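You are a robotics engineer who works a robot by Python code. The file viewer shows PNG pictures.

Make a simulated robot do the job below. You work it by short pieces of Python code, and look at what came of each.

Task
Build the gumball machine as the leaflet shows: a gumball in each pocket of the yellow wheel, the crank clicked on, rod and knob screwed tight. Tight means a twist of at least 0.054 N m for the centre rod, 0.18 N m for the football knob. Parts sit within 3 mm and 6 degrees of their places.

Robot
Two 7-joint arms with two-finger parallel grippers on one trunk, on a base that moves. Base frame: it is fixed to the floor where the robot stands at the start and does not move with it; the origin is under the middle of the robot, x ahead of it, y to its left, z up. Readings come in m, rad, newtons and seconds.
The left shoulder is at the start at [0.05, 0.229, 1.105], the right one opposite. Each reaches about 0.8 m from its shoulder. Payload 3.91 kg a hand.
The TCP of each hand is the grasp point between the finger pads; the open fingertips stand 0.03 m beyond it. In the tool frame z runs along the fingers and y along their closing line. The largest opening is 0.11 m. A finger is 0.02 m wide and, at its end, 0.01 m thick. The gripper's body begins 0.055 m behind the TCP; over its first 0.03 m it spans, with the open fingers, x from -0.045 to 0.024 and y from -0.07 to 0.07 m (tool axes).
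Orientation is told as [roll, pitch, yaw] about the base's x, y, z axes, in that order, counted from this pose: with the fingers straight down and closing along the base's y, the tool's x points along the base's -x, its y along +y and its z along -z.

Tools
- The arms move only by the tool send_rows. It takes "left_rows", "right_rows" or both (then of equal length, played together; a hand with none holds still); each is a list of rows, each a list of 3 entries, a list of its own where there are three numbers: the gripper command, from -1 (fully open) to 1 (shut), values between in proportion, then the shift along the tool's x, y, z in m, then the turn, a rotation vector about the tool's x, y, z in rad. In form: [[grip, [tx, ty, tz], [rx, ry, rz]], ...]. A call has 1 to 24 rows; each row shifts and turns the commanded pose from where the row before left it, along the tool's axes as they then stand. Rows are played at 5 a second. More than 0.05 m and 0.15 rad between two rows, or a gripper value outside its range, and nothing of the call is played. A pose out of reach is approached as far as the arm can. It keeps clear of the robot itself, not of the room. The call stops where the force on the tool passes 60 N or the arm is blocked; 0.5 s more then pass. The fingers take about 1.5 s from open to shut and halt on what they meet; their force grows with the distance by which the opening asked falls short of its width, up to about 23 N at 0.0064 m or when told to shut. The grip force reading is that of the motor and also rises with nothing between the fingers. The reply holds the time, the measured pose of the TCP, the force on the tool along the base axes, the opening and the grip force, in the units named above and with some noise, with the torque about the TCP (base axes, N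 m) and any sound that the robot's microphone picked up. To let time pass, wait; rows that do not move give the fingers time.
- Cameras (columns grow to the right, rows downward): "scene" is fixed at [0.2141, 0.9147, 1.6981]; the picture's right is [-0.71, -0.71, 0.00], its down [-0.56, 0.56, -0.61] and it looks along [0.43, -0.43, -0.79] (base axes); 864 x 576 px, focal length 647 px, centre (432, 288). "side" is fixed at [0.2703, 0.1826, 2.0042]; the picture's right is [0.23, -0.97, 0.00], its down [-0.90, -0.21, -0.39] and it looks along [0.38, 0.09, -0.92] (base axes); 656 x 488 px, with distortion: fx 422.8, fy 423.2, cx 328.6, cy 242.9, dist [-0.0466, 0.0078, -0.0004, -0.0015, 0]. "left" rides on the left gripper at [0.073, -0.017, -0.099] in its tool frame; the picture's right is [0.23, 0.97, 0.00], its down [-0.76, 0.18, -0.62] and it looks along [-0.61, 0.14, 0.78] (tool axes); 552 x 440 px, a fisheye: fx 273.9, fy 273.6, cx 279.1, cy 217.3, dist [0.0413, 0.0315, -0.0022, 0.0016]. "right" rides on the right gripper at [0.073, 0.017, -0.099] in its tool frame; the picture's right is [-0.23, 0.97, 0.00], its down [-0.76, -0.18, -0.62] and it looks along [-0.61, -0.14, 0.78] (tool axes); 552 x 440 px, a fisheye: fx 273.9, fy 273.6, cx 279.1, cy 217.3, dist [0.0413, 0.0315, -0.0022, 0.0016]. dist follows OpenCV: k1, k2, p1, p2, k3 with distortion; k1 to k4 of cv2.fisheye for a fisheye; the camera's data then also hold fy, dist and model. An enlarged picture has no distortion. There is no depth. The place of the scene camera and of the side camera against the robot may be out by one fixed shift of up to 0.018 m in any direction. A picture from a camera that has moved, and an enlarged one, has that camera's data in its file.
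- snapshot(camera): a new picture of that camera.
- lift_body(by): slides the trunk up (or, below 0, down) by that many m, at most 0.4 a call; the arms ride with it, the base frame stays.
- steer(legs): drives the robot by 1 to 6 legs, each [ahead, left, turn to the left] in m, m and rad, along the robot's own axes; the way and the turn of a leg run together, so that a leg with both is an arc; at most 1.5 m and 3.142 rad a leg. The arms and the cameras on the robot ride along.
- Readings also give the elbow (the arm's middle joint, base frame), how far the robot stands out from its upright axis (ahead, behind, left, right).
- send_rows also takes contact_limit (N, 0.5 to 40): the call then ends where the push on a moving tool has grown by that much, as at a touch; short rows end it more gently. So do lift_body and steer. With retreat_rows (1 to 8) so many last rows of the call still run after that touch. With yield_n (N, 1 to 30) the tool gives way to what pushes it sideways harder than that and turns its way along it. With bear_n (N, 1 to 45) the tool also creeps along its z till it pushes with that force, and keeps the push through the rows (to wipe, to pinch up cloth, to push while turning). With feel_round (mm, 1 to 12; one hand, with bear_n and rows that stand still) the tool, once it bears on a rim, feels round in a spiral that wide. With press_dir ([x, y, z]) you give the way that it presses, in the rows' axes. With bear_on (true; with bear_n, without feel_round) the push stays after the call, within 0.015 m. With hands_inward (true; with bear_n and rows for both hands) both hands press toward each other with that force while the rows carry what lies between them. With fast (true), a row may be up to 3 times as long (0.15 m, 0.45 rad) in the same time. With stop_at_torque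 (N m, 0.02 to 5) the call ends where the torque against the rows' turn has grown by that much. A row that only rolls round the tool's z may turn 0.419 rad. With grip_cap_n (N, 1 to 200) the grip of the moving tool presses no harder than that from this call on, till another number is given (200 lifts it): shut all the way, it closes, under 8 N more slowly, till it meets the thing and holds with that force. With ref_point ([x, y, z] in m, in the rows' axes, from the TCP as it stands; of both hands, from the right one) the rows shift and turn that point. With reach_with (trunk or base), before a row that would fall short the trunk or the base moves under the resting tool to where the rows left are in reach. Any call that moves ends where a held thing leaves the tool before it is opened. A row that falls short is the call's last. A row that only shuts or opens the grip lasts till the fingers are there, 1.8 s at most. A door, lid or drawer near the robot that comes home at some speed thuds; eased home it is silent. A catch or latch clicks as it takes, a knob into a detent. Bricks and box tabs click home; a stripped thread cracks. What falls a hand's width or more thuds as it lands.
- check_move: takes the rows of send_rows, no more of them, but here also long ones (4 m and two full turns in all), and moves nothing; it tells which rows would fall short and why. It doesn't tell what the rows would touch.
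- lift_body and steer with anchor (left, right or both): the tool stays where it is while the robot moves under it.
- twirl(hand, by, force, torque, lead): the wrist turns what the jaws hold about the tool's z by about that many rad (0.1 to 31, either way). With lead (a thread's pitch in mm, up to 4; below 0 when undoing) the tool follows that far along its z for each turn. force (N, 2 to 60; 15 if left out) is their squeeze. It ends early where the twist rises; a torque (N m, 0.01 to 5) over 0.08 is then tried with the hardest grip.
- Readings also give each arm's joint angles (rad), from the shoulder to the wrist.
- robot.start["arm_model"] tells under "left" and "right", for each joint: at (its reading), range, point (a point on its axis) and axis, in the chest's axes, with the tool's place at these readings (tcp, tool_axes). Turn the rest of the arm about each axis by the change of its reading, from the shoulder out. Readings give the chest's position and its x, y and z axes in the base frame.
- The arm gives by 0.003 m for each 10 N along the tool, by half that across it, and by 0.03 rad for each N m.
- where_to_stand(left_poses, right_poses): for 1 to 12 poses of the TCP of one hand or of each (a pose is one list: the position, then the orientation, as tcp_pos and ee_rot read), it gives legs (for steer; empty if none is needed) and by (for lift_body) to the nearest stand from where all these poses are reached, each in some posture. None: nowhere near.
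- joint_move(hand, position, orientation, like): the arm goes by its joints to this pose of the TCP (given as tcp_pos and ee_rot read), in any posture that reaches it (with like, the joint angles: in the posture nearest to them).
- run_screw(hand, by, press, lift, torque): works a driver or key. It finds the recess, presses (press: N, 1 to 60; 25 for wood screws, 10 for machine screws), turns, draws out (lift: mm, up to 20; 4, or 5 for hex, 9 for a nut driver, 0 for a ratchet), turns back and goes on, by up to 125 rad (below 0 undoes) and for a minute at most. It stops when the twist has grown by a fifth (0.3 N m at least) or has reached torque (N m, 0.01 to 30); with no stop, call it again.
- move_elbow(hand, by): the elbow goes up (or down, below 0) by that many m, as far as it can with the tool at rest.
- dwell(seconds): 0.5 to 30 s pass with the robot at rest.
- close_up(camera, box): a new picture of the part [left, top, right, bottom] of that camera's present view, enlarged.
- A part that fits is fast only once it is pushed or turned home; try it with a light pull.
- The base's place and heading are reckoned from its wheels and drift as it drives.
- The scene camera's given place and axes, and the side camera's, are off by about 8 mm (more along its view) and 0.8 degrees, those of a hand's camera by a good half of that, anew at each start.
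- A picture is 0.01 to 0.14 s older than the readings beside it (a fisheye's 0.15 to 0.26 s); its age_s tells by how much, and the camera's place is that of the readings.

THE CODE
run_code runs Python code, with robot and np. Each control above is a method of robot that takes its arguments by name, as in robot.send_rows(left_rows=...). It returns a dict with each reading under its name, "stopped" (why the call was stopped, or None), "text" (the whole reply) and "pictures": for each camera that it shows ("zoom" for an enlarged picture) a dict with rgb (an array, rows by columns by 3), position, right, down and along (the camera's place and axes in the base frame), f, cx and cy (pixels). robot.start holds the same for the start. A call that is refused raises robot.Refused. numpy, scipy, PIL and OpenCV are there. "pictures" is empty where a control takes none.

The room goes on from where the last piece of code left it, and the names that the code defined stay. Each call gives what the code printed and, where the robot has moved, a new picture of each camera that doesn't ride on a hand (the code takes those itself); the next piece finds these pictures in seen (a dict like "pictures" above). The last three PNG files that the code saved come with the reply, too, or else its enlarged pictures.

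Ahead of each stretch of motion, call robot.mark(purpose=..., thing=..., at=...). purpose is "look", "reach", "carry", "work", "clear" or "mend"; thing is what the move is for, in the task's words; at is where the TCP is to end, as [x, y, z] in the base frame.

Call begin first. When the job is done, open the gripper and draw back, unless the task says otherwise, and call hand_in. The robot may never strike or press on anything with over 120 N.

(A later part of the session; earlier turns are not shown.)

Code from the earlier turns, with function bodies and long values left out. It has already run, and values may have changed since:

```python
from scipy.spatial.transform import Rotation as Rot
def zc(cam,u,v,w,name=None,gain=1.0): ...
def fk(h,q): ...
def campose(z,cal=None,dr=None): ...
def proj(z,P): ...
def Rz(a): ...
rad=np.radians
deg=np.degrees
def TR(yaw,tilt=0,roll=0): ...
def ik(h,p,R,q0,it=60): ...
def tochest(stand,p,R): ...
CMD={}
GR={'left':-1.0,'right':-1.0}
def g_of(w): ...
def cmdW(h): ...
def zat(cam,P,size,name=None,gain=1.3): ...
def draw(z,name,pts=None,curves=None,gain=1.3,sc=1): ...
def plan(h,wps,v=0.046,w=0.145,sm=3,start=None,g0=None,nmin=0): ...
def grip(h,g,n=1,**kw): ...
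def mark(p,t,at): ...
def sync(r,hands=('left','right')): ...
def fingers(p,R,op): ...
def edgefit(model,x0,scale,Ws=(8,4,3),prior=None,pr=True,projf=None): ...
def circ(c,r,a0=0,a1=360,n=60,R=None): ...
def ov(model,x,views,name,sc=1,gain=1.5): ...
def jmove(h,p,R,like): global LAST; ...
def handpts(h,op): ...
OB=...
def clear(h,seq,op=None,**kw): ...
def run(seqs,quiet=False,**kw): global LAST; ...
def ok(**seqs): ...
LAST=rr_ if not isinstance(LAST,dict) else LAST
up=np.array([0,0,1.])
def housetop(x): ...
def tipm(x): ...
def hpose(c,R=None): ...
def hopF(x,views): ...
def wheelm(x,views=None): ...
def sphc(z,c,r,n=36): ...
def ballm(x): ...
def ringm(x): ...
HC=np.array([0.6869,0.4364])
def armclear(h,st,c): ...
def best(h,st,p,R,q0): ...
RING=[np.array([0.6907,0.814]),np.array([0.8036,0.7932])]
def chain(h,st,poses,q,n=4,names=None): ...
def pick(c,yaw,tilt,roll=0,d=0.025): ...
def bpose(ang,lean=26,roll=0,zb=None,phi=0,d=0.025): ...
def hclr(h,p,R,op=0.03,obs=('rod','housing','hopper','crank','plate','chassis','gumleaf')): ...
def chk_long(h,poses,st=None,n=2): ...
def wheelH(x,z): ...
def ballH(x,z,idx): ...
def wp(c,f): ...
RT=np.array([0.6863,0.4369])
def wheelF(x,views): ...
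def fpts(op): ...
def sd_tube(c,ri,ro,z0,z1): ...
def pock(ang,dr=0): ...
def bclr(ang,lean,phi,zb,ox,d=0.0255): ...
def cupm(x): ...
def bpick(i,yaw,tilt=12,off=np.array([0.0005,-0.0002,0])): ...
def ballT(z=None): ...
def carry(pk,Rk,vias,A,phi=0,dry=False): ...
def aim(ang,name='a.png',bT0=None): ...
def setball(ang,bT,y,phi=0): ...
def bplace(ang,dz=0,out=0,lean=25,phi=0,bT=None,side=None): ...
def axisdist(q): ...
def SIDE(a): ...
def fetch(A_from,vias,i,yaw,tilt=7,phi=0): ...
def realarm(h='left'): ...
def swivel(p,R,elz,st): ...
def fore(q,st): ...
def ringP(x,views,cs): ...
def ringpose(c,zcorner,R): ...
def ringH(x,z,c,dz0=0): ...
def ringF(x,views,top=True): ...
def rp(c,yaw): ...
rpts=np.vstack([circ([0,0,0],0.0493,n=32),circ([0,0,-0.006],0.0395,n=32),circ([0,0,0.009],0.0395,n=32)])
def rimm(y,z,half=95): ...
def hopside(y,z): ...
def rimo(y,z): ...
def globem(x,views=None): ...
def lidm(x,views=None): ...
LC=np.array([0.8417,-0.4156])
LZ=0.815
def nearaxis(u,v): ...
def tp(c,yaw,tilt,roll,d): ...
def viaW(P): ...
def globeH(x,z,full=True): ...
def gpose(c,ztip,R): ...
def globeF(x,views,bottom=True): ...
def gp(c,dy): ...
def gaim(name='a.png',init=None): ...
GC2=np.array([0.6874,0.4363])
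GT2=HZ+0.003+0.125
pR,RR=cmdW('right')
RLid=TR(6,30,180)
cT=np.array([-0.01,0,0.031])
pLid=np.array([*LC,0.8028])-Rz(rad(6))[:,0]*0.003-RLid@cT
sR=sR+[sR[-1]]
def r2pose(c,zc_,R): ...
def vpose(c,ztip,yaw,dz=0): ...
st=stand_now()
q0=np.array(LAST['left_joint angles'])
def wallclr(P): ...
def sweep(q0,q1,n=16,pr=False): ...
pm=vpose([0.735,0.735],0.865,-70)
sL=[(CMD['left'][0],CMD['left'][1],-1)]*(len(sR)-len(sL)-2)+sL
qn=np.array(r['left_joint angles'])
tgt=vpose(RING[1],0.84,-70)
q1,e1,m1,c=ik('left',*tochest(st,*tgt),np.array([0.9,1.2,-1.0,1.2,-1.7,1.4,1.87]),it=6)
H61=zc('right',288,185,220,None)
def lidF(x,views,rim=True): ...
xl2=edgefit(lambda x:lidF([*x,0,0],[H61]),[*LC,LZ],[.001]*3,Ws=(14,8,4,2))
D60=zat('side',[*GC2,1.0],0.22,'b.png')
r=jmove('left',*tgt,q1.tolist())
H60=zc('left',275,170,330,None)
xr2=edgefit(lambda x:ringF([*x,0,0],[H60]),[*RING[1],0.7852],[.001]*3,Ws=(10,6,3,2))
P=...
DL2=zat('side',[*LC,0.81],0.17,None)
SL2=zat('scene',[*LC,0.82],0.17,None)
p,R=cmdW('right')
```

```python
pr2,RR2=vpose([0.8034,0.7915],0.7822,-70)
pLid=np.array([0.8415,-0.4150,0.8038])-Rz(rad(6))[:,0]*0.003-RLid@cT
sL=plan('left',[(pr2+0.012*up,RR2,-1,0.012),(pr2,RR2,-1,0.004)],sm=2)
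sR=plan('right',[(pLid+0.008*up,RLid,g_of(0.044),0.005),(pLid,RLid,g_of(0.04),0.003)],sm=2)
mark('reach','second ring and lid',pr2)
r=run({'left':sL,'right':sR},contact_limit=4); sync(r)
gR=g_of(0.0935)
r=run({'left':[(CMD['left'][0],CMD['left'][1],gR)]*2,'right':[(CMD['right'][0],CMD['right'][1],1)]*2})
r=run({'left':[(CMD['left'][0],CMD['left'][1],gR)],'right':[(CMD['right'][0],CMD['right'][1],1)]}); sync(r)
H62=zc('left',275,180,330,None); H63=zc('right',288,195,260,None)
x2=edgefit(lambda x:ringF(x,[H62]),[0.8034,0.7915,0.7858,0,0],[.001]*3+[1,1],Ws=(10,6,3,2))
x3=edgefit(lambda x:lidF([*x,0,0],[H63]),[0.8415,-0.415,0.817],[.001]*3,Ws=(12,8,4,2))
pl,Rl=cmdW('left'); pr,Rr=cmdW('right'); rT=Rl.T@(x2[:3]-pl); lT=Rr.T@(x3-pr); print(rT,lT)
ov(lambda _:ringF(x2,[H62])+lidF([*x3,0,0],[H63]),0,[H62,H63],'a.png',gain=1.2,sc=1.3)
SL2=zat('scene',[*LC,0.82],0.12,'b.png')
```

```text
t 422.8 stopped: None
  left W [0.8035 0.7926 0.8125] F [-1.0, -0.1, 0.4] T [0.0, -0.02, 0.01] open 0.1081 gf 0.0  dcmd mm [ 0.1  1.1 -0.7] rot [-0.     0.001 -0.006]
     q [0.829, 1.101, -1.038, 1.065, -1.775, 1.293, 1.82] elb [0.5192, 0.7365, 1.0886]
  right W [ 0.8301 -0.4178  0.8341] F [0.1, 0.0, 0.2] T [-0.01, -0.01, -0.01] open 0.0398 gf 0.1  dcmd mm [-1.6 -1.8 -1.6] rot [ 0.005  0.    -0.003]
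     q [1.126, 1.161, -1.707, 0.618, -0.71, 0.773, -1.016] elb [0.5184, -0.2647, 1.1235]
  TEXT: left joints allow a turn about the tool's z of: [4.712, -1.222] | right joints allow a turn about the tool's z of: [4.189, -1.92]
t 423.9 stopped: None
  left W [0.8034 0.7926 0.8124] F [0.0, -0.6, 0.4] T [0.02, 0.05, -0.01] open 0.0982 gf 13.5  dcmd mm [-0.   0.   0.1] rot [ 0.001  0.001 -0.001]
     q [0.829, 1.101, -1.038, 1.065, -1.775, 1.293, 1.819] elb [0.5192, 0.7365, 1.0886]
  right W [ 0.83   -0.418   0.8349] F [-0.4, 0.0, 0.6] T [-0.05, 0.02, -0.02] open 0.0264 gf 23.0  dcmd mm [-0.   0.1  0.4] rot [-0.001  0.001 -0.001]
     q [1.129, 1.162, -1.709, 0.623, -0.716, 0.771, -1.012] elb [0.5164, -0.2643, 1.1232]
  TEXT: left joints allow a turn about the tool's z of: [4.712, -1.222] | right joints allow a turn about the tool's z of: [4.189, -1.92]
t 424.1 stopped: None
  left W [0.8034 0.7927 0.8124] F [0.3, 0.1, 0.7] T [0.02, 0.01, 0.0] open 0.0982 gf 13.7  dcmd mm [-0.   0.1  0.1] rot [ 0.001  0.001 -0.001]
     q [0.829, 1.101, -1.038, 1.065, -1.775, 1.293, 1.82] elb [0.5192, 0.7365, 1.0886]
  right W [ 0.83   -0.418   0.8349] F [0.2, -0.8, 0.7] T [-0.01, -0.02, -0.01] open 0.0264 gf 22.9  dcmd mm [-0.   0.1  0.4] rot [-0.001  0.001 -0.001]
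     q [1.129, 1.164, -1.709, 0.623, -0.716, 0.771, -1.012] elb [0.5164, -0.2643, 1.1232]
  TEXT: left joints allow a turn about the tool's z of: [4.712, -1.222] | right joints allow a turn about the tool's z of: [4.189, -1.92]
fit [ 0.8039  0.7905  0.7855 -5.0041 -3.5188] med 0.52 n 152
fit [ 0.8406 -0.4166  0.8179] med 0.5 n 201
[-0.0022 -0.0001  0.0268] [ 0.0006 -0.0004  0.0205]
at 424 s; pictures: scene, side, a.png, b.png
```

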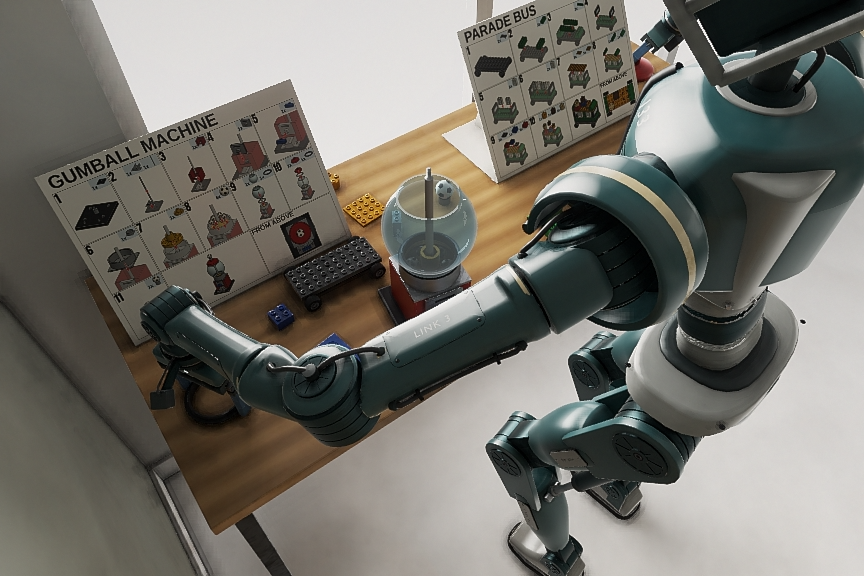

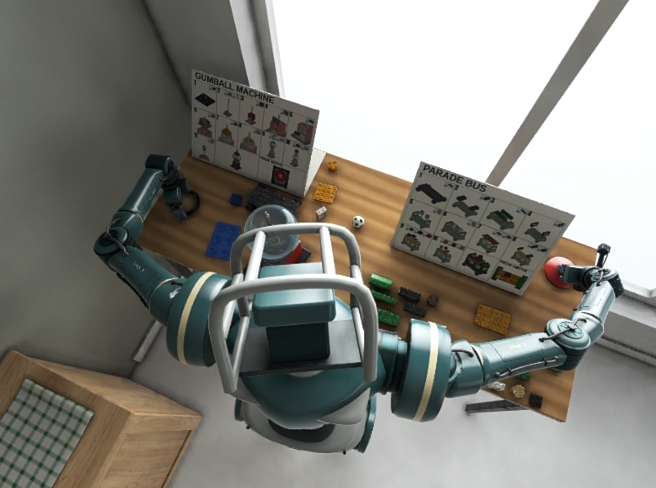

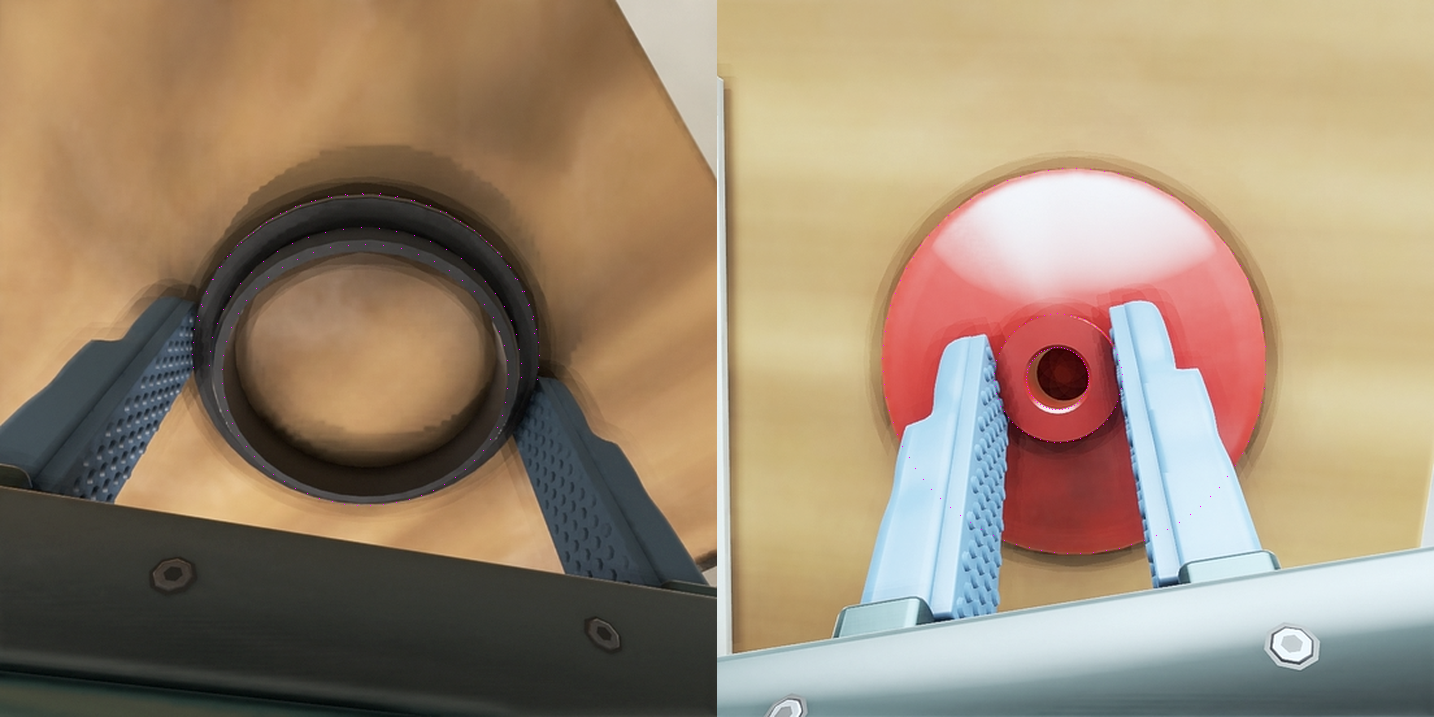

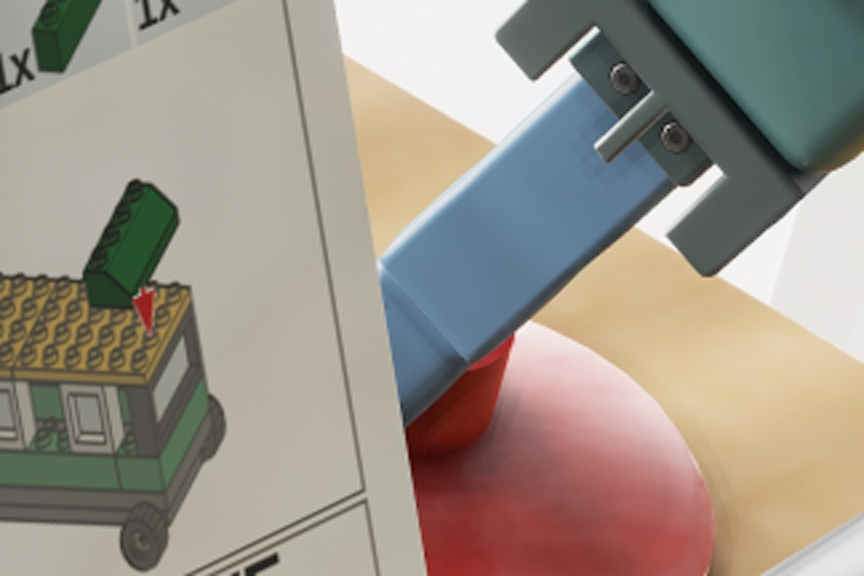

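```python
x2=edgefit(lambda x:ringF([*x,0,0],[H62]),[0.8034,0.7915,0.7858],[.001]*3,Ws=(8,5,3,2))
rT=Rl.T@(x2-pl); print(rT); RlP=Rl.copy(); RrP=Rr.copy()
def rp(c,dy):
    R=Rz(rad(dy))@RlP; return np.array(c)-R@rT,R
def lp(c,dy):
    R=Rz(rad(dy))@RrP; return np.array(c)-R@lT,R
WL=[(pl+0.025*up,Rl,gR,0.012),(*rp([0.79,0.76,0.93],-4),gR,0.034),(*rp([0.755,0.65,1.085],-14),gR,0.036),(*rp([0.71,0.52,1.122],-25),gR,0.03),(*rp([*GC2,1.118],-30),gR,0.024),(*rp([*GC2,1.085],-30),gR,0.016),(*rp([*GC2,GT2+0.013],-30),gR,0.009)]
WR=[(pr+0.025*up,Rr,1,0.012),(*lp([0.825,-0.42,0.92],0),1,0.03),(*lp([0.795,-0.38,1.04],4),1,0.034),(*lp([0.79,-0.15,1.11],16),1,0.036),(*lp([0.775,0.08,1.135],30),1,0.032)]
sL=plan('left',WL,w=0.09); sL=sL+[sL[-1]]; sR=plan('right',WR,w=0.09)
lpts=np.vstack([circ([0,0,-0.037],0.0505,n=32),circ([0,0,-0.03],0.0505,n=32),circ([0,0,-0.037],0.044,n=32)])
clear('left',sL,op=0.098,extra=rpts@Rl+rT,skip=('disc','table','ring2')); clear('right',sR,op=0.027,extra=lpts@Rr+lT,skip=('table','lid'))
ok(left=sL,right=sR)
mark('carry','second ring',rp([*GC2,GT2],-30)[0])
r=run({'left':sL,'right':sR}); sync(r)
H64=zc('left',275,180,330,None); S64=zat('scene',[*GC2,1.05],0.17,None); D64=zat('side',[*GC2,1.05],0.17,None); R64=zat('right',[*GC2,1.05],0.17,None)
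p1,R1=cmdW('left')
ov(lambda x:ringF(x,[H64,R64])+[(z,circ([*GC2,GT2],rr)) for z in (H64,R64) for rr in (0.0442,0.0475)],[*(p1+R1@rT),0,0],[H64,R64],'a.png',sc=1.3)
ov(lambda x:ringF(x,[S64,D64])+[(z,circ([*GC2,GT2],rr)) for z in (S64,D64) for rr in (0.0442,0.0475)],[*(p1+R1@rT),0,0],[S64,D64],'b.png')
```

```text
fit [0.8037 0.7908 0.7846] med 0.49 n 157
[-0.0019 -0.0002  0.0276]
left 28 rows; near: {('held', 'rod'): (0.015, 18), ('finger', 'globe'): (0.011, 27), ('held', 'globe'): (0.008, 26)} | ik err 0.0 q [ 2.17  0.92 -1.91  2.22 -1.2   1.48  2.61]
right 25 rows; near: {('held', 'busleaf'): (0.022, 10)} | ik err 0.0 q [ 1.75  1.05 -1.3   2.17 -1.51  1.41  0.54]
28 rows: every row is in reach
t 430.3 stopped: None
  left W [0.6897 0.4356 1.0859] F [-0.6, 0.1, 0.2] T [-0.03, 0.0, 0.01] open 0.0982 gf 14.2  dcmd mm [ 1.7 -2.5 -0.9] rot [0.007 0.    0.007]
     q [1.805, 0.939, -1.499, 2.22, -1.304, 1.696, 2.7] elb [0.5908, 0.7071, 1.2323]
  right W [0.7644 0.0736 1.1479] F [0.0, -0.2, -1.1] T [0.02, -0.02, 0.01] open 0.0264 gf 23.1  dcmd mm [-2.1  0.4 -4.6] rot [-0.     0.001  0.002]
     q [1.854, 1.068, -1.426, 2.183, -1.489, 1.354, 0.538] elb [0.551, -0.2505, 1.2368]
  TEXT: left joints allow a turn about the tool's z of: [5.76, -0.349] | right joints allow a turn about the tool's z of: [2.443, -3.491]
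at 430 s; pictures: scene, side, a.png, b.png
```

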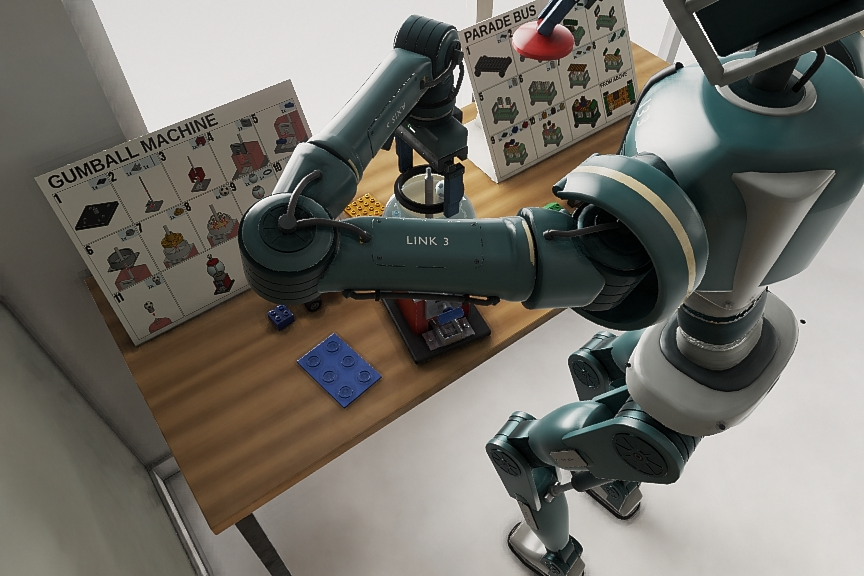

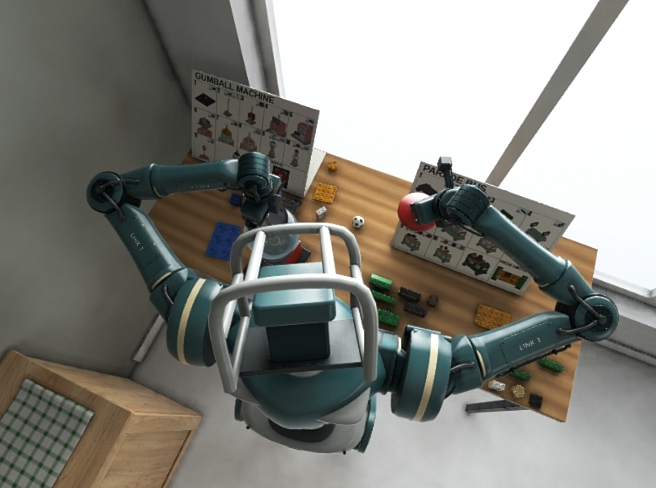

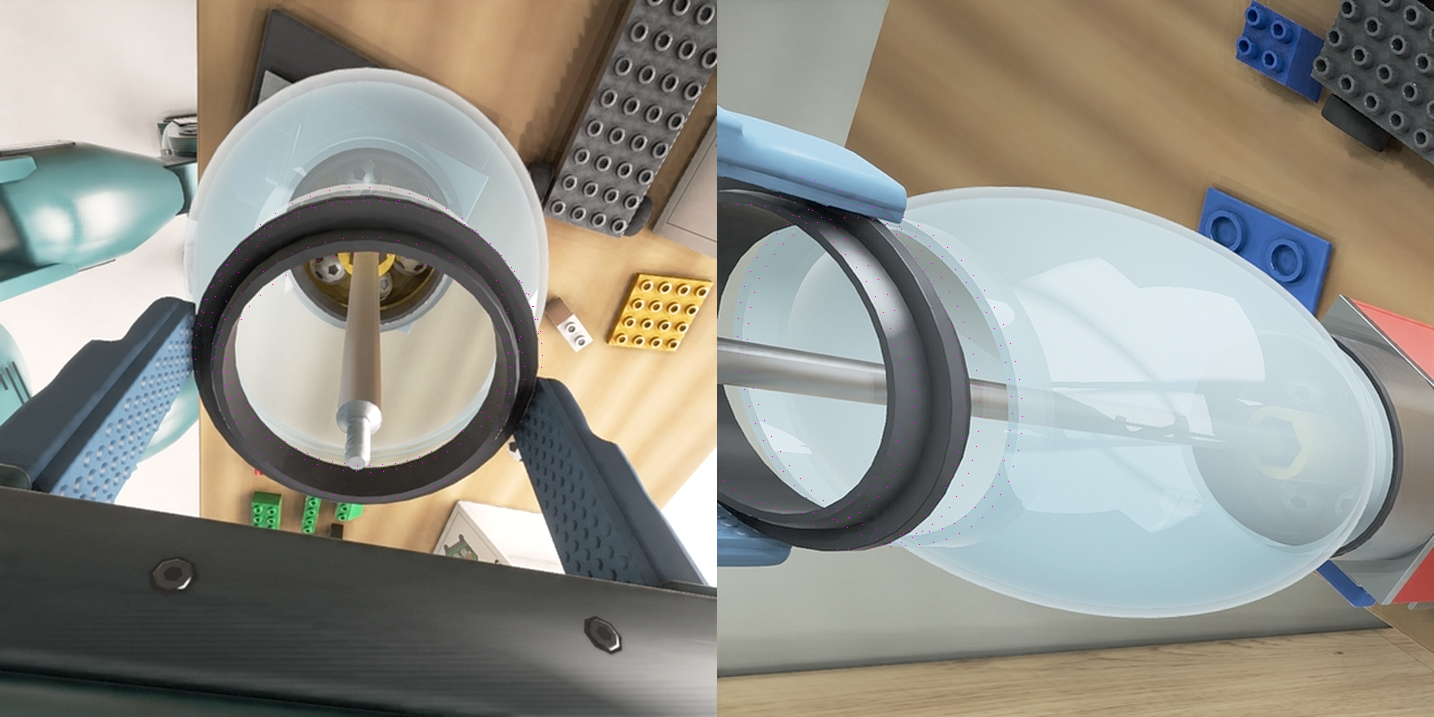

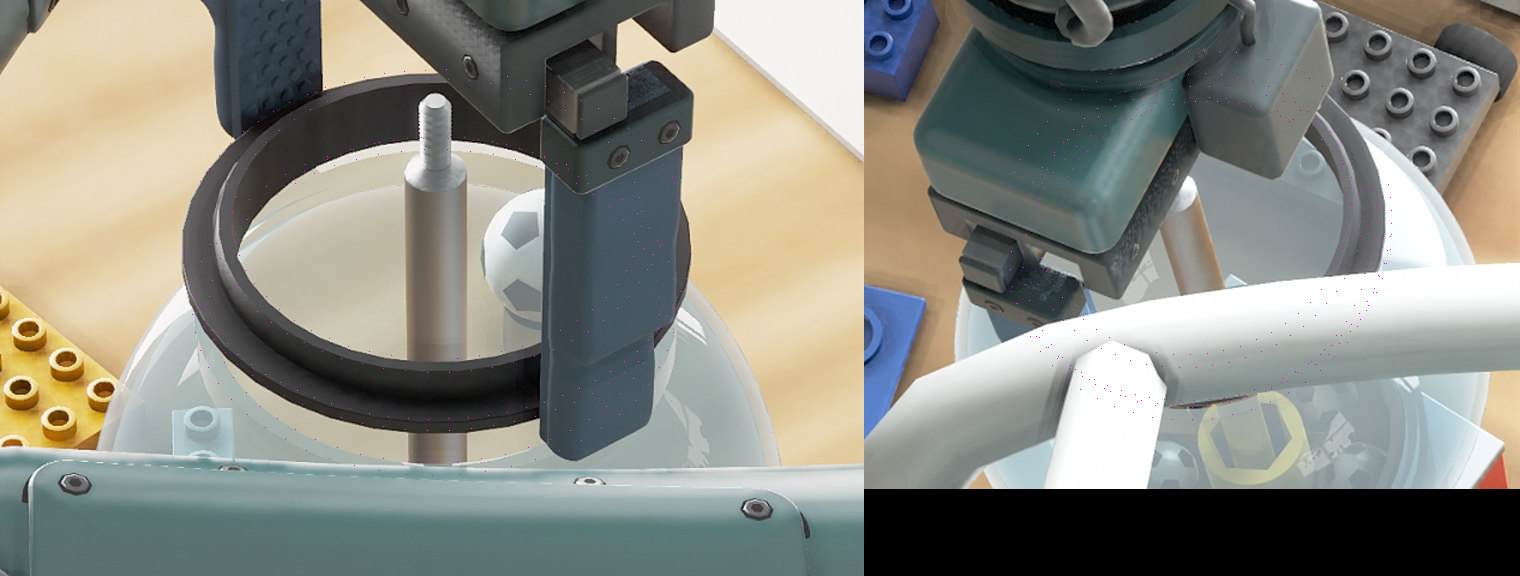

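```python
def neck(c,z,a0,a1,rr=(0.0442,0.0475)):
    pc=campose(z)[0]; a=deg(np.arctan2(pc[1]-c[1],pc[0]-c[0]))
    return [(z,circ(c,r_,a+a0,a+a1,50)) for r_ in rr]
# globe in the side picture taken with no hand near
mg=lambda x:neck([x[0],x[1],GT2],D60,80,280)+[(D60,sphc(D60,[x[0],x[1],GT2-0.0625],0.0718,80))]
xg3=edgefit(mg,GC2,[.001]*2,Ws=(6,4,2))
mg2=lambda x:neck([x[0],x[1],GT2],S64,-55,25)+neck([x[0],x[1],GT2],S64,150,230,(0.0442,))+[(S64,sphc(S64,[x[0],x[1],GT2-0.0625],0.0718,80))]
xg4=edgefit(mg2,GC2,[.001]*2,Ws=(6,4,2))
xr_=edgefit(lambda x:ringF([*x,0,0],[S64,D64]),p1+R1@rT,[.001]*3,Ws=(10,6,3,2))
xs_=edgefit(lambda x:ringF([x[0],x[1],xr_[2],0,0],[S64]),xr_[:2],[.001]*2,Ws=(4,3,2))
print('scene: ring-globe',xs_-xg4,'both',xr_[:2]-(xg3+xg4)/2,xr_[2]-GT2)
xh_=edgefit(lambda x:ringF([*x,0,0],[H64]),p1+R1@rT,[.001]*3,Ws=(8,5,3,2))
dzh=xh_[2]-xr_[2]
mh=lambda x:neck([x[0],x[1],GT2+dzh],H64,-35,35,(0.0475,))+neck([x[0],x[1],GT2+dzh],H64,145,215,(0.0442,))+[(H64,sphc(H64,[x[0],x[1],GT2-0.0625+dzh],0.0718,80)[i:i+4]) for i in range(0,76,4) if proj(H64,sphc(H64,[*GC2,GT2-0.0625],0.0718,80)[i])[0][1]<200]
xgh=edgefit(mh,GC2,[.001]*2,Ws=(8,5,3,2)); print('hand: ring-globe',xh_[:2]-xgh,dzh)
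ov(lambda _:mh(xgh)+mg2(xg4)+ringF([*xr_,0,0],[S64])+ringF([*xh_,0,0],[H64]),0,[H64,S64],'a.png',sc=1.2)
```

```text
fit [0.6872 0.4367] med 0.28 n 168
fit [0.6869 0.4363] med 0.3 n 181
fit [0.6874 0.4355 1.0586] med 0.55 n 325
fit [0.6874 0.4355] med 0.41 n 168
scene: ring-globe [ 0.0005 -0.0008] both [ 0.0003 -0.001 ] 0.012402300230152541
fit [0.6875 0.4349 1.0572] med 0.44 n 160
fit [0.6873 0.4345] med 0.76 n 129
hand: ring-globe [0.0002 0.0004] -0.0013655185015450932
at 430 s; pictures: a.png
```

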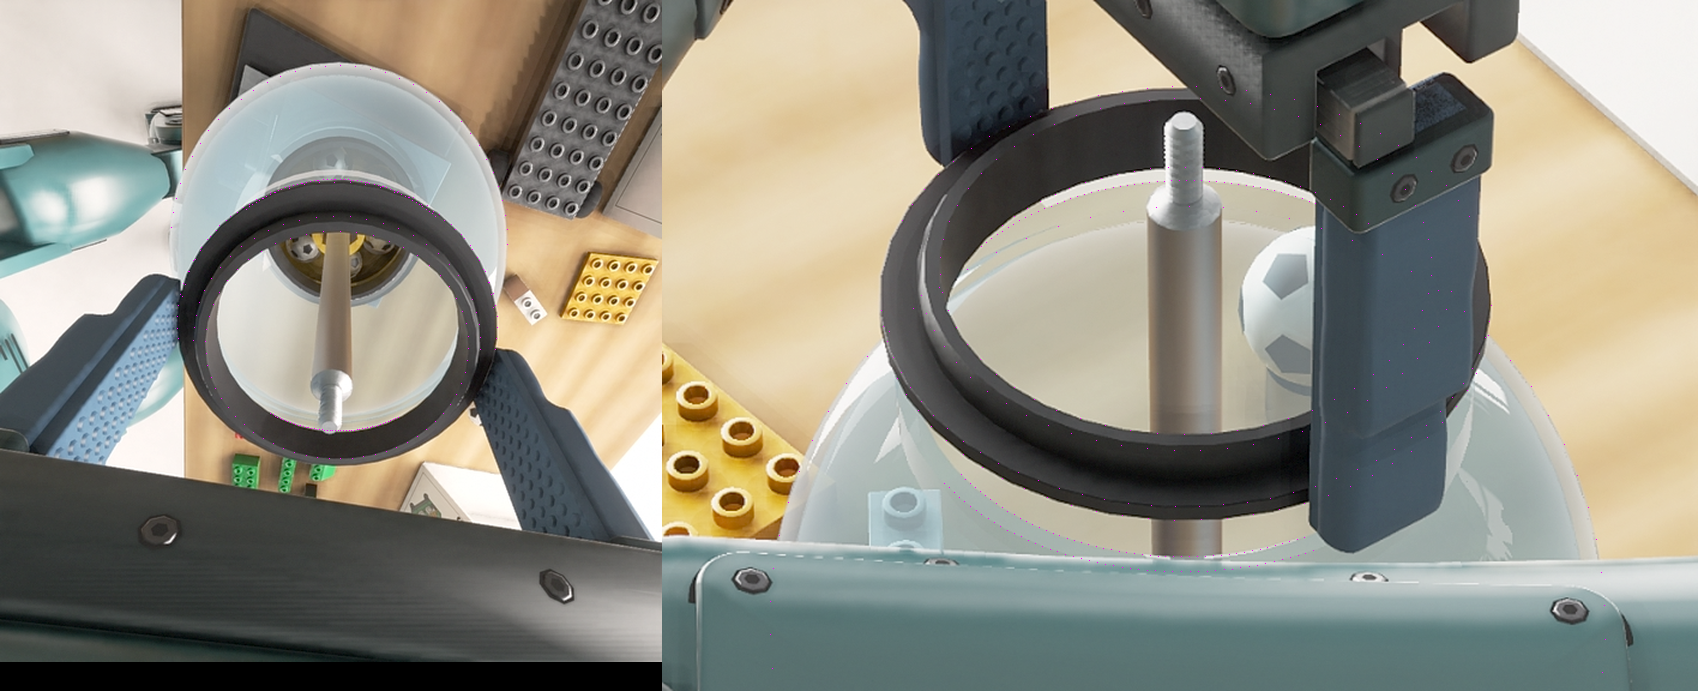

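```python
GC2=np.array([0.6871,0.4364])
pa=p1+np.array([-0.0003,0.0005,0])
s=plan('left',[(pa-0.004*up,R1,gR,0.002),(pa-0.0137*up,R1,gR,0.0013)],sm=1)
r=run({'left':s},contact_limit=3); sync(r)
S65=zat('scene',[*GC2,1.05],0.17,None); D65=zat('side',[*GC2,1.05],0.17,None)
p2,R2=cmdW('left')
xr_=edgefit(lambda x:ringF(x,[S65,D65]),[*(xr_+p2-p1),0,0],[.001]*3+[1,1],Ws=(8,5,3,2)); print(xr_[:3]-[*GC2,GT2])
ov(lambda _:ringF(xr_,[S65]),0,[S65],'a.png')
R65=zat('right',[*GC2,1.05],0.17,'b.png')
```

```text
t 433.1 stopped: stopped in row 10 (left hand): the force on the tool changed by as much as was asked; the commanded pose now lies on the row's line, as far along as the tool got
  left W [0.6895 0.4364 1.0739] F [-0.6, 0.4, 0.2] T [0.01, 0.03, -0.01] open 0.0982 gf 13.7  dcmd mm [ 0.9 -0.3  2. ] rot [0.001 0.001 0.   ]
     q [1.794, 0.944, -1.536, 2.231, -1.335, 1.665, 2.697] elb [0.5901, 0.7094, 1.2321]
  TEXT: left joints allow a turn about the tool's z of: [5.76, -0.349] | stopped in row 10 (left hand): the force on the tool changed by as much as was asked; the commanded pose now lies on the row's line, as far along as the tool got
fit [ 0.6878  0.4363  1.0467 -0.1512  0.2306] med 0.48 n 334
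[ 0.0007 -0.0001  0.0005]
at 433 s; pictures: scene, side, a.png, b.png
```

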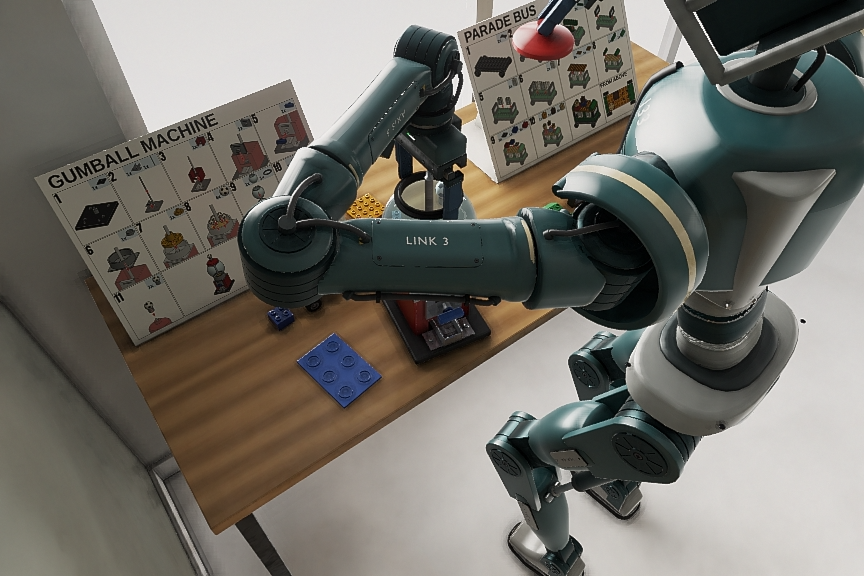

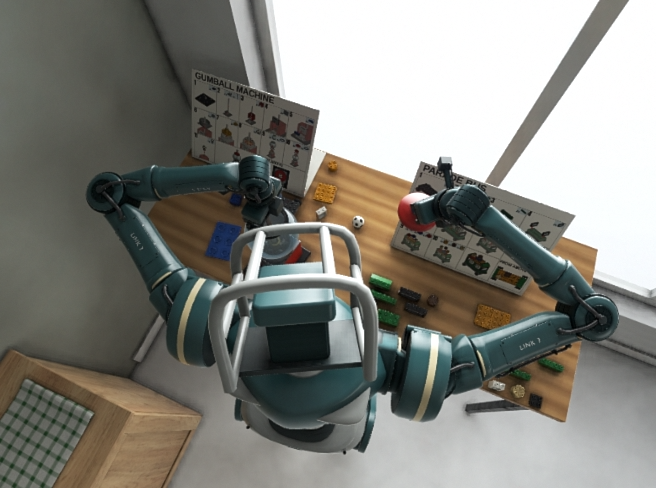

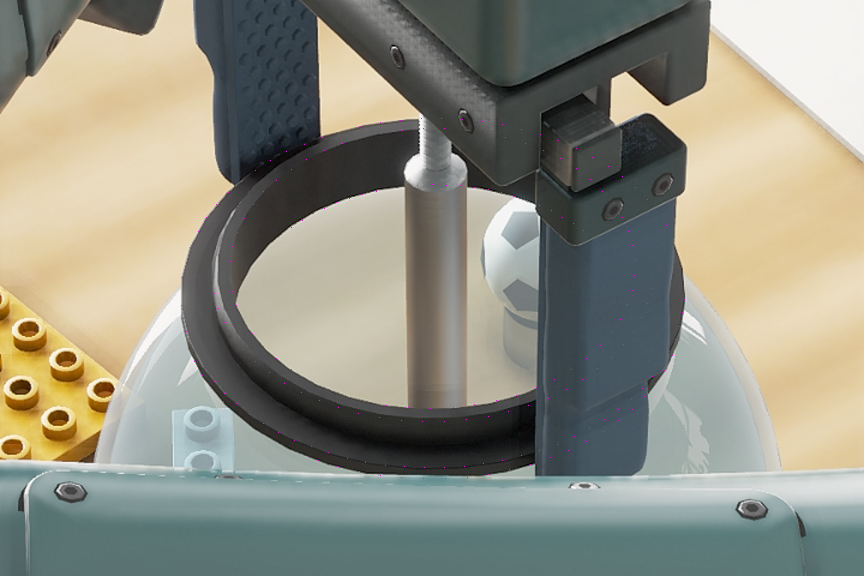

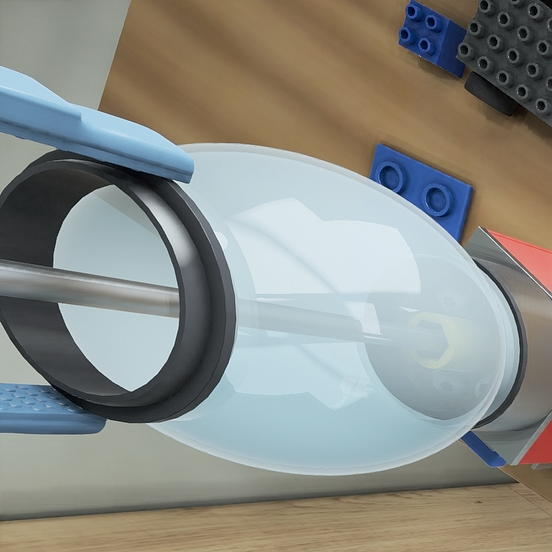

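```python
RC2=xr_[:2].copy()
OB['ring2']=sd_tube(RC2,0.0395,0.0493,GT2,GT2+0.009)
gW=g_of(0.109); ly=Rz(rad(80))[:,0]
watch=(np.array([0.705,0.64,1.045]),TR(-96,42,0))
WL=[(p2+0.028*up,R2,gW,0.016),(p2+0.05*up+0.03*ly,R2,gW,0.028),(p2+0.045*up+0.11*ly,TR(-99,14,0),gW,0.04),(*watch,g_of(0.08),0.035)]
sL=plan('left',WL,g0=gW,w=0.11)
pr,Rr=cmdW('right')
DYL=49
WR=[(*lp([0.735,0.27,1.147],42),1,0.03),(*lp([*RT,1.148],DYL),1,0.024),(*lp([*RT,1.126],DYL),1,0.009)]
sR=plan('right',WR,w=0.08); sR=[(CMD['right'][0],CMD['right'][1],1)]*5+sR; sR=sR+[sR[-1]]
clear('left',sL,skip=('disc',)); clear('right',sR,op=0.027,extra=lpts@RrP+lT,skip=('table','lid'))
def hh(sL,sR):
    m=9
    for i in range(max(len(sL),len(sR))):
        a=sL[min(i,len(sL)-1)]; b=sR[min(i,len(sR)-1)]; m=min(m,np.linalg.norm(a[0]-b[0]))
    return m
print(hh(sL,sR)); ok(left=sL,right=sR)
mark('clear','second ring',watch[0])
grip('left',gW)
mark('carry','lid',lp([*RT,1.086],DYL)[0])
r=run({'left':sL,'right':sR}); sync(r)
H66=zc('right',288,205,120,'a.png',gain=1.3); S66=zat('scene',[*GC2,1.08],0.17,'b.png'); L66=zat('left',[*GC2,1.08],0.15,'c.png'); D66=zat('side',[*GC2,1.1],0.17,None)
```

```text
left 12 rows; near: {('finger', 'globe'): (0.006, 0), ('finger', 'ring2'): (0.004, 0)} | ik err 0.0 q [ 1.71  1.57 -1.71  1.7  -0.84  1.54  1.59]
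right 25 rows; near: {('held', 'rod'): (0.012, 17), ('finger', 'rod'): (0.016, 24)} | ik err 0.0 q [ 2.01 -0.04 -1.54  1.76 -1.55  1.16  0.94]
0.23522303564353722
25 rows: every row is in reach
t 433.6 stopped: None
  left W [0.6895 0.4363 1.0739] F [-0.1, -0.2, 0.4] T [0.0, 0.05, -0.02] open 0.1094 gf 0.1  dcmd mm [ 0.4 -0.2 -0.2] rot [-0.     0.001  0.   ]
     q [1.794, 0.944, -1.536, 2.231, -1.335, 1.665, 2.697] elb [0.5915, 0.7085, 1.2327]
  TEXT: left joints allow a turn about the tool's z of: [5.76, -0.349]
t 439.2 stopped: None
  left W [0.7058 0.6412 1.0435] F [-0.1, 0.2, 0.0] T [-0.02, 0.01, -0.01] open 0.08 gf 0.1  dcmd mm [ 0.8  1.2 -1.5] rot [-0.003 -0.003 -0.005]
     q [1.52, 1.567, -1.534, 1.702, -0.838, 1.541, 1.578] elb [0.4194, 0.782, 1.1898]
  right W [0.6813 0.4267 1.1451] F [0.7, -0.1, -1.2] T [0.01, 0.05, -0.01] open 0.0264 gf 24.0  dcmd mm [ 0.9 -1.2  1.6] rot [ 0.002 -0.005 -0.002]
     q [1.925, -0.049, -1.468, 1.766, -1.63, 1.253, 0.949] elb [0.6819, 0.0444, 1.2993]
  TEXT: left joints allow a turn about the tool's z of: [4.538, -1.396] | right joints allow a turn about the tool's z of: [2.094, -3.84]
at 439 s; pictures: scene, side, a.png, b.png, c.png
```

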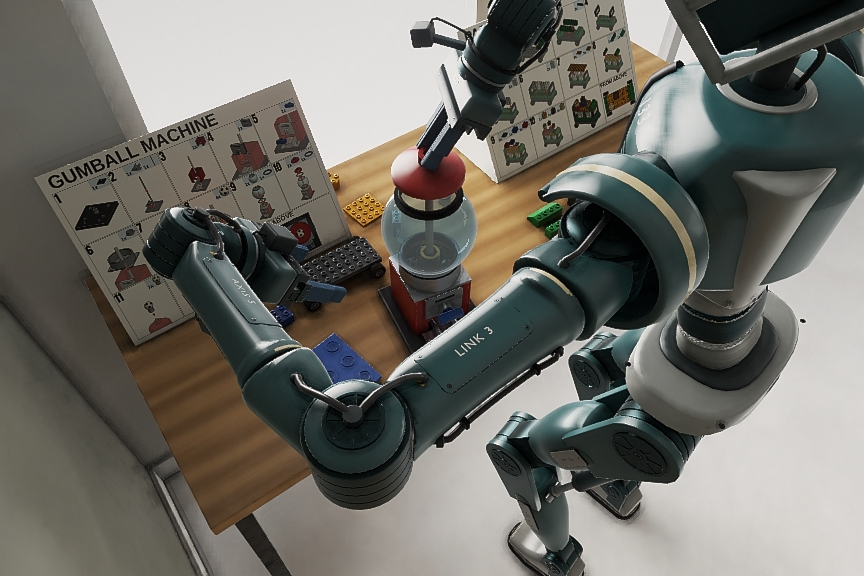

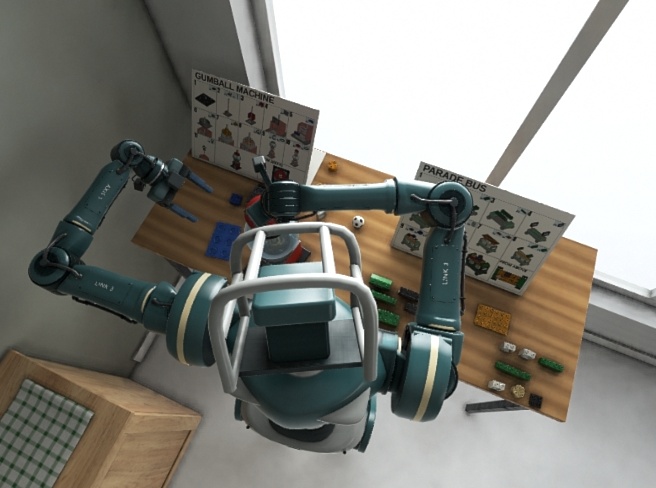

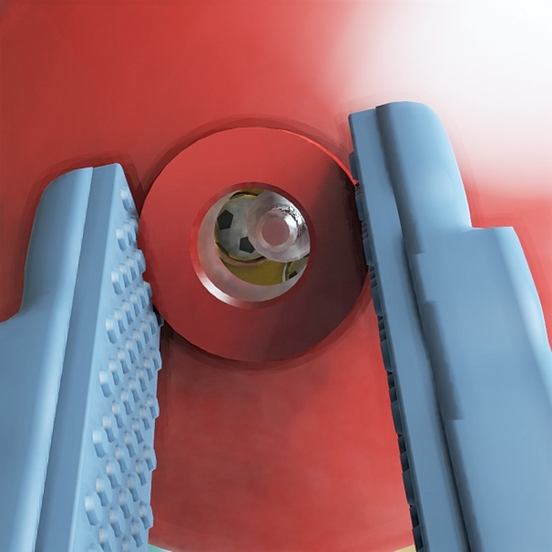

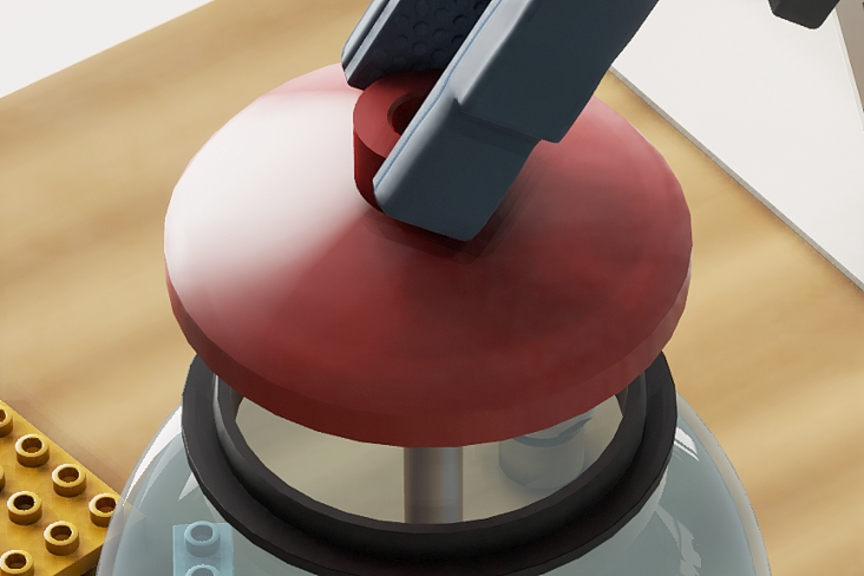

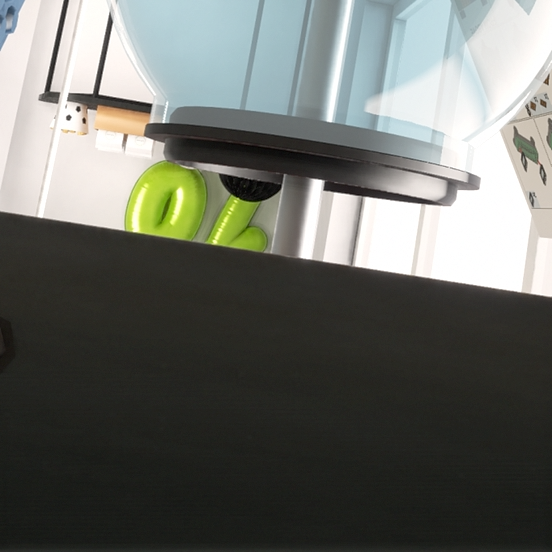

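```python
import inspect
H67=zc('right',288,205,120,'h67.png',1.3)
p,R=cmdW('right'); c0=p+R@lT
print(p,c0)
S67=zat('scene',np.array([0.6863,0.4369,1.10]),0.2,'s67.png')
x=edgefit(lambda x:lidF(x,[H67],rim=False),[*c0,0,0],[.001,.001,.001,1,1],Ws=(20,10,5),prior=[.01,.01,.003,3,3])
tipF=lambda z:[circ([*RT,1.0986],0.0025),circ([*RT,1.0846],0.003)]
draw(H67,'a.png',None,[C for z,C in lidF(x,[H67],False)]+tipF(H67),gain=1.5,sc=2)
draw(S67,'b.png',None,[C for z,C in lidF(x,[S67])]+tipF(S67),gain=1.5,sc=1)
```

```text
[0.6816 0.4275 1.1441] [0.6875 0.4366 1.1267]
fit [0.6878 0.437  1.1232 0.2026 2.151 ] med 0.21 n 125
at 439 s; pictures: s67.png, a.png, b.png
```

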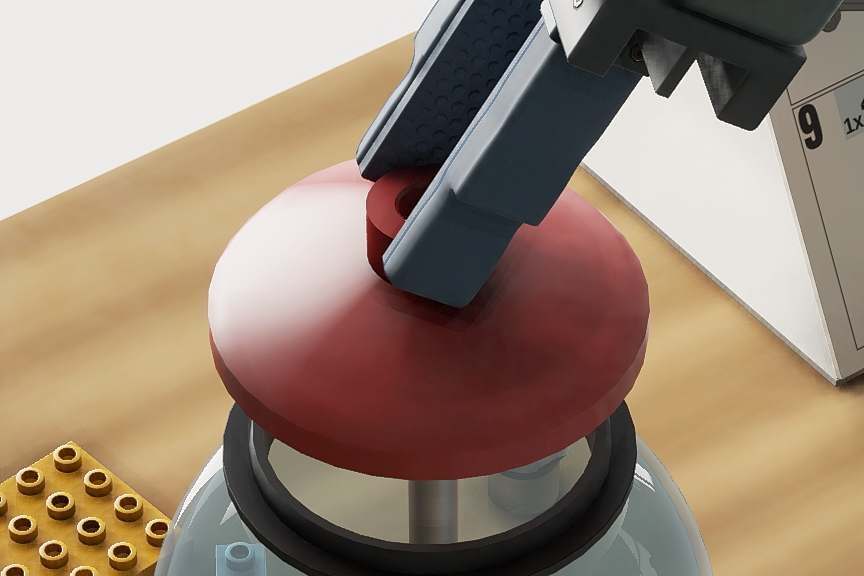

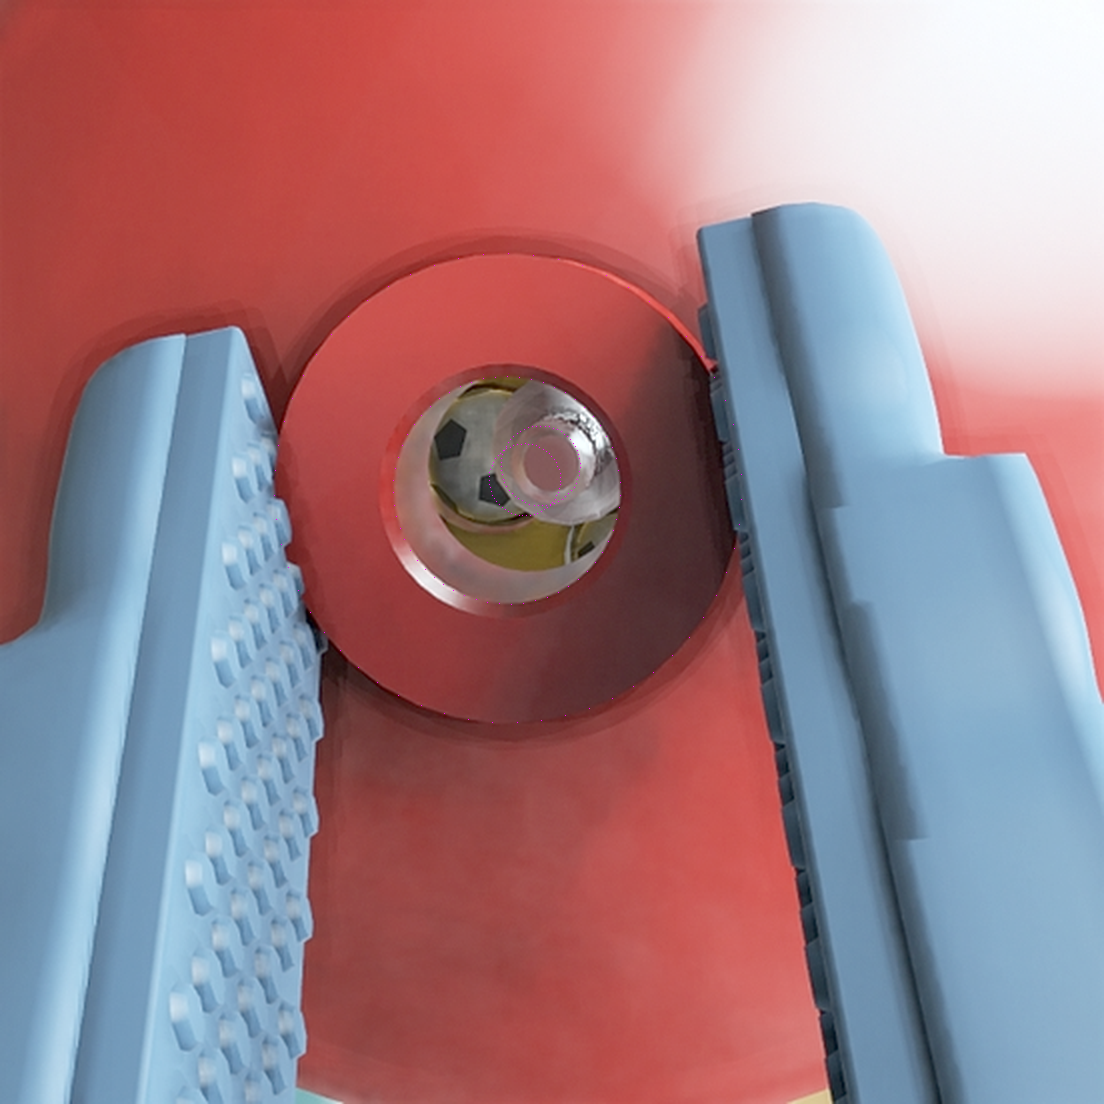

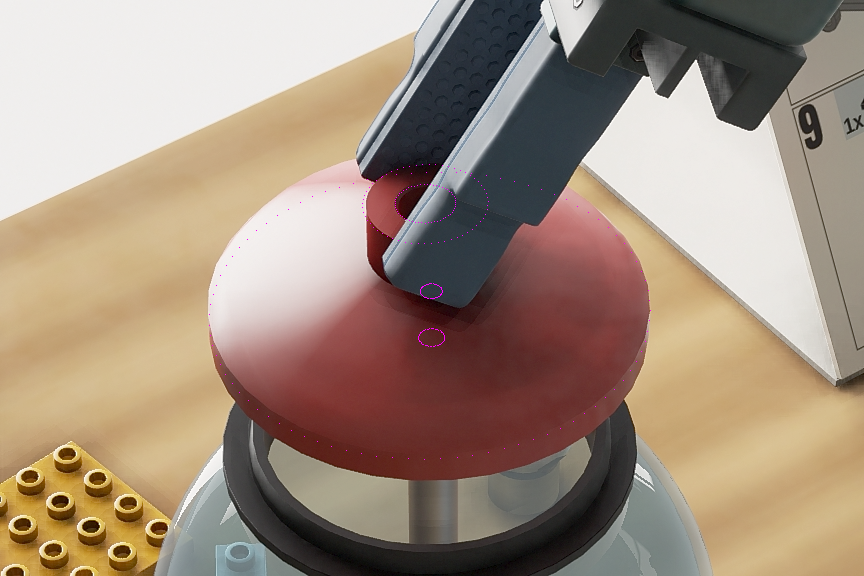

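```python
x=edgefit(lambda x:lidF(x,[H67],rim=False)+lidF(x,[S67]),[0.6878,0.437,1.125,0,0],[.001,.001,.001,1,1],Ws=(10,5),prior=[.01,.01,.003,3,3])
tgt=np.array([0.6870,0.4366])
p,R=cmdW('right')
dxy=tgt-np.array([0.6877,0.4369])
p1=p+np.array([*dxy,-0.008]); p2=p+np.array([*dxy,-0.029])
seq=plan('right',[(p1,R,None,0.005),(p2,R,None,0.005)],sm=1)
seq+= [seq[-1]]
ok(right=seq)
mark('carry','lid',p+np.array([*dxy,-0.041]))
r=run({'right':seq},contact_limit=3)
sync(r,['right'])
H68=zc('right',288,205,160,'h68.png',1.3)
S68=zat('scene',np.array([0.6863,0.4369,1.07]),0.2,'s68.png')
L68=zat('left',np.array([0.6863,0.4369,1.055]),0.16,'l68.png')
```

```text
fit [ 0.6879  0.4369  1.1244 -1.379  -0.5669] med 1.12 n 301
7 rows: every row is in reach
t 440.8 stopped: None
  right W [0.6792 0.4261 1.1133] F [0.6, 0.1, 0.0] T [0.02, -0.06, -0.02] open 0.0264 gf 22.9  dcmd mm [-1.7 -1.1 -1.8] rot [ 0.    -0.004 -0.   ]
     q [1.883, -0.051, -1.524, 1.81, -1.7, 1.215, 0.995] elb [0.6864, 0.0459, 1.2825]
  TEXT: right joints allow a turn about the tool's z of: [2.443, -3.84]
at 441 s; pictures: scene, side, h68.png, s68.png, l68.png
```

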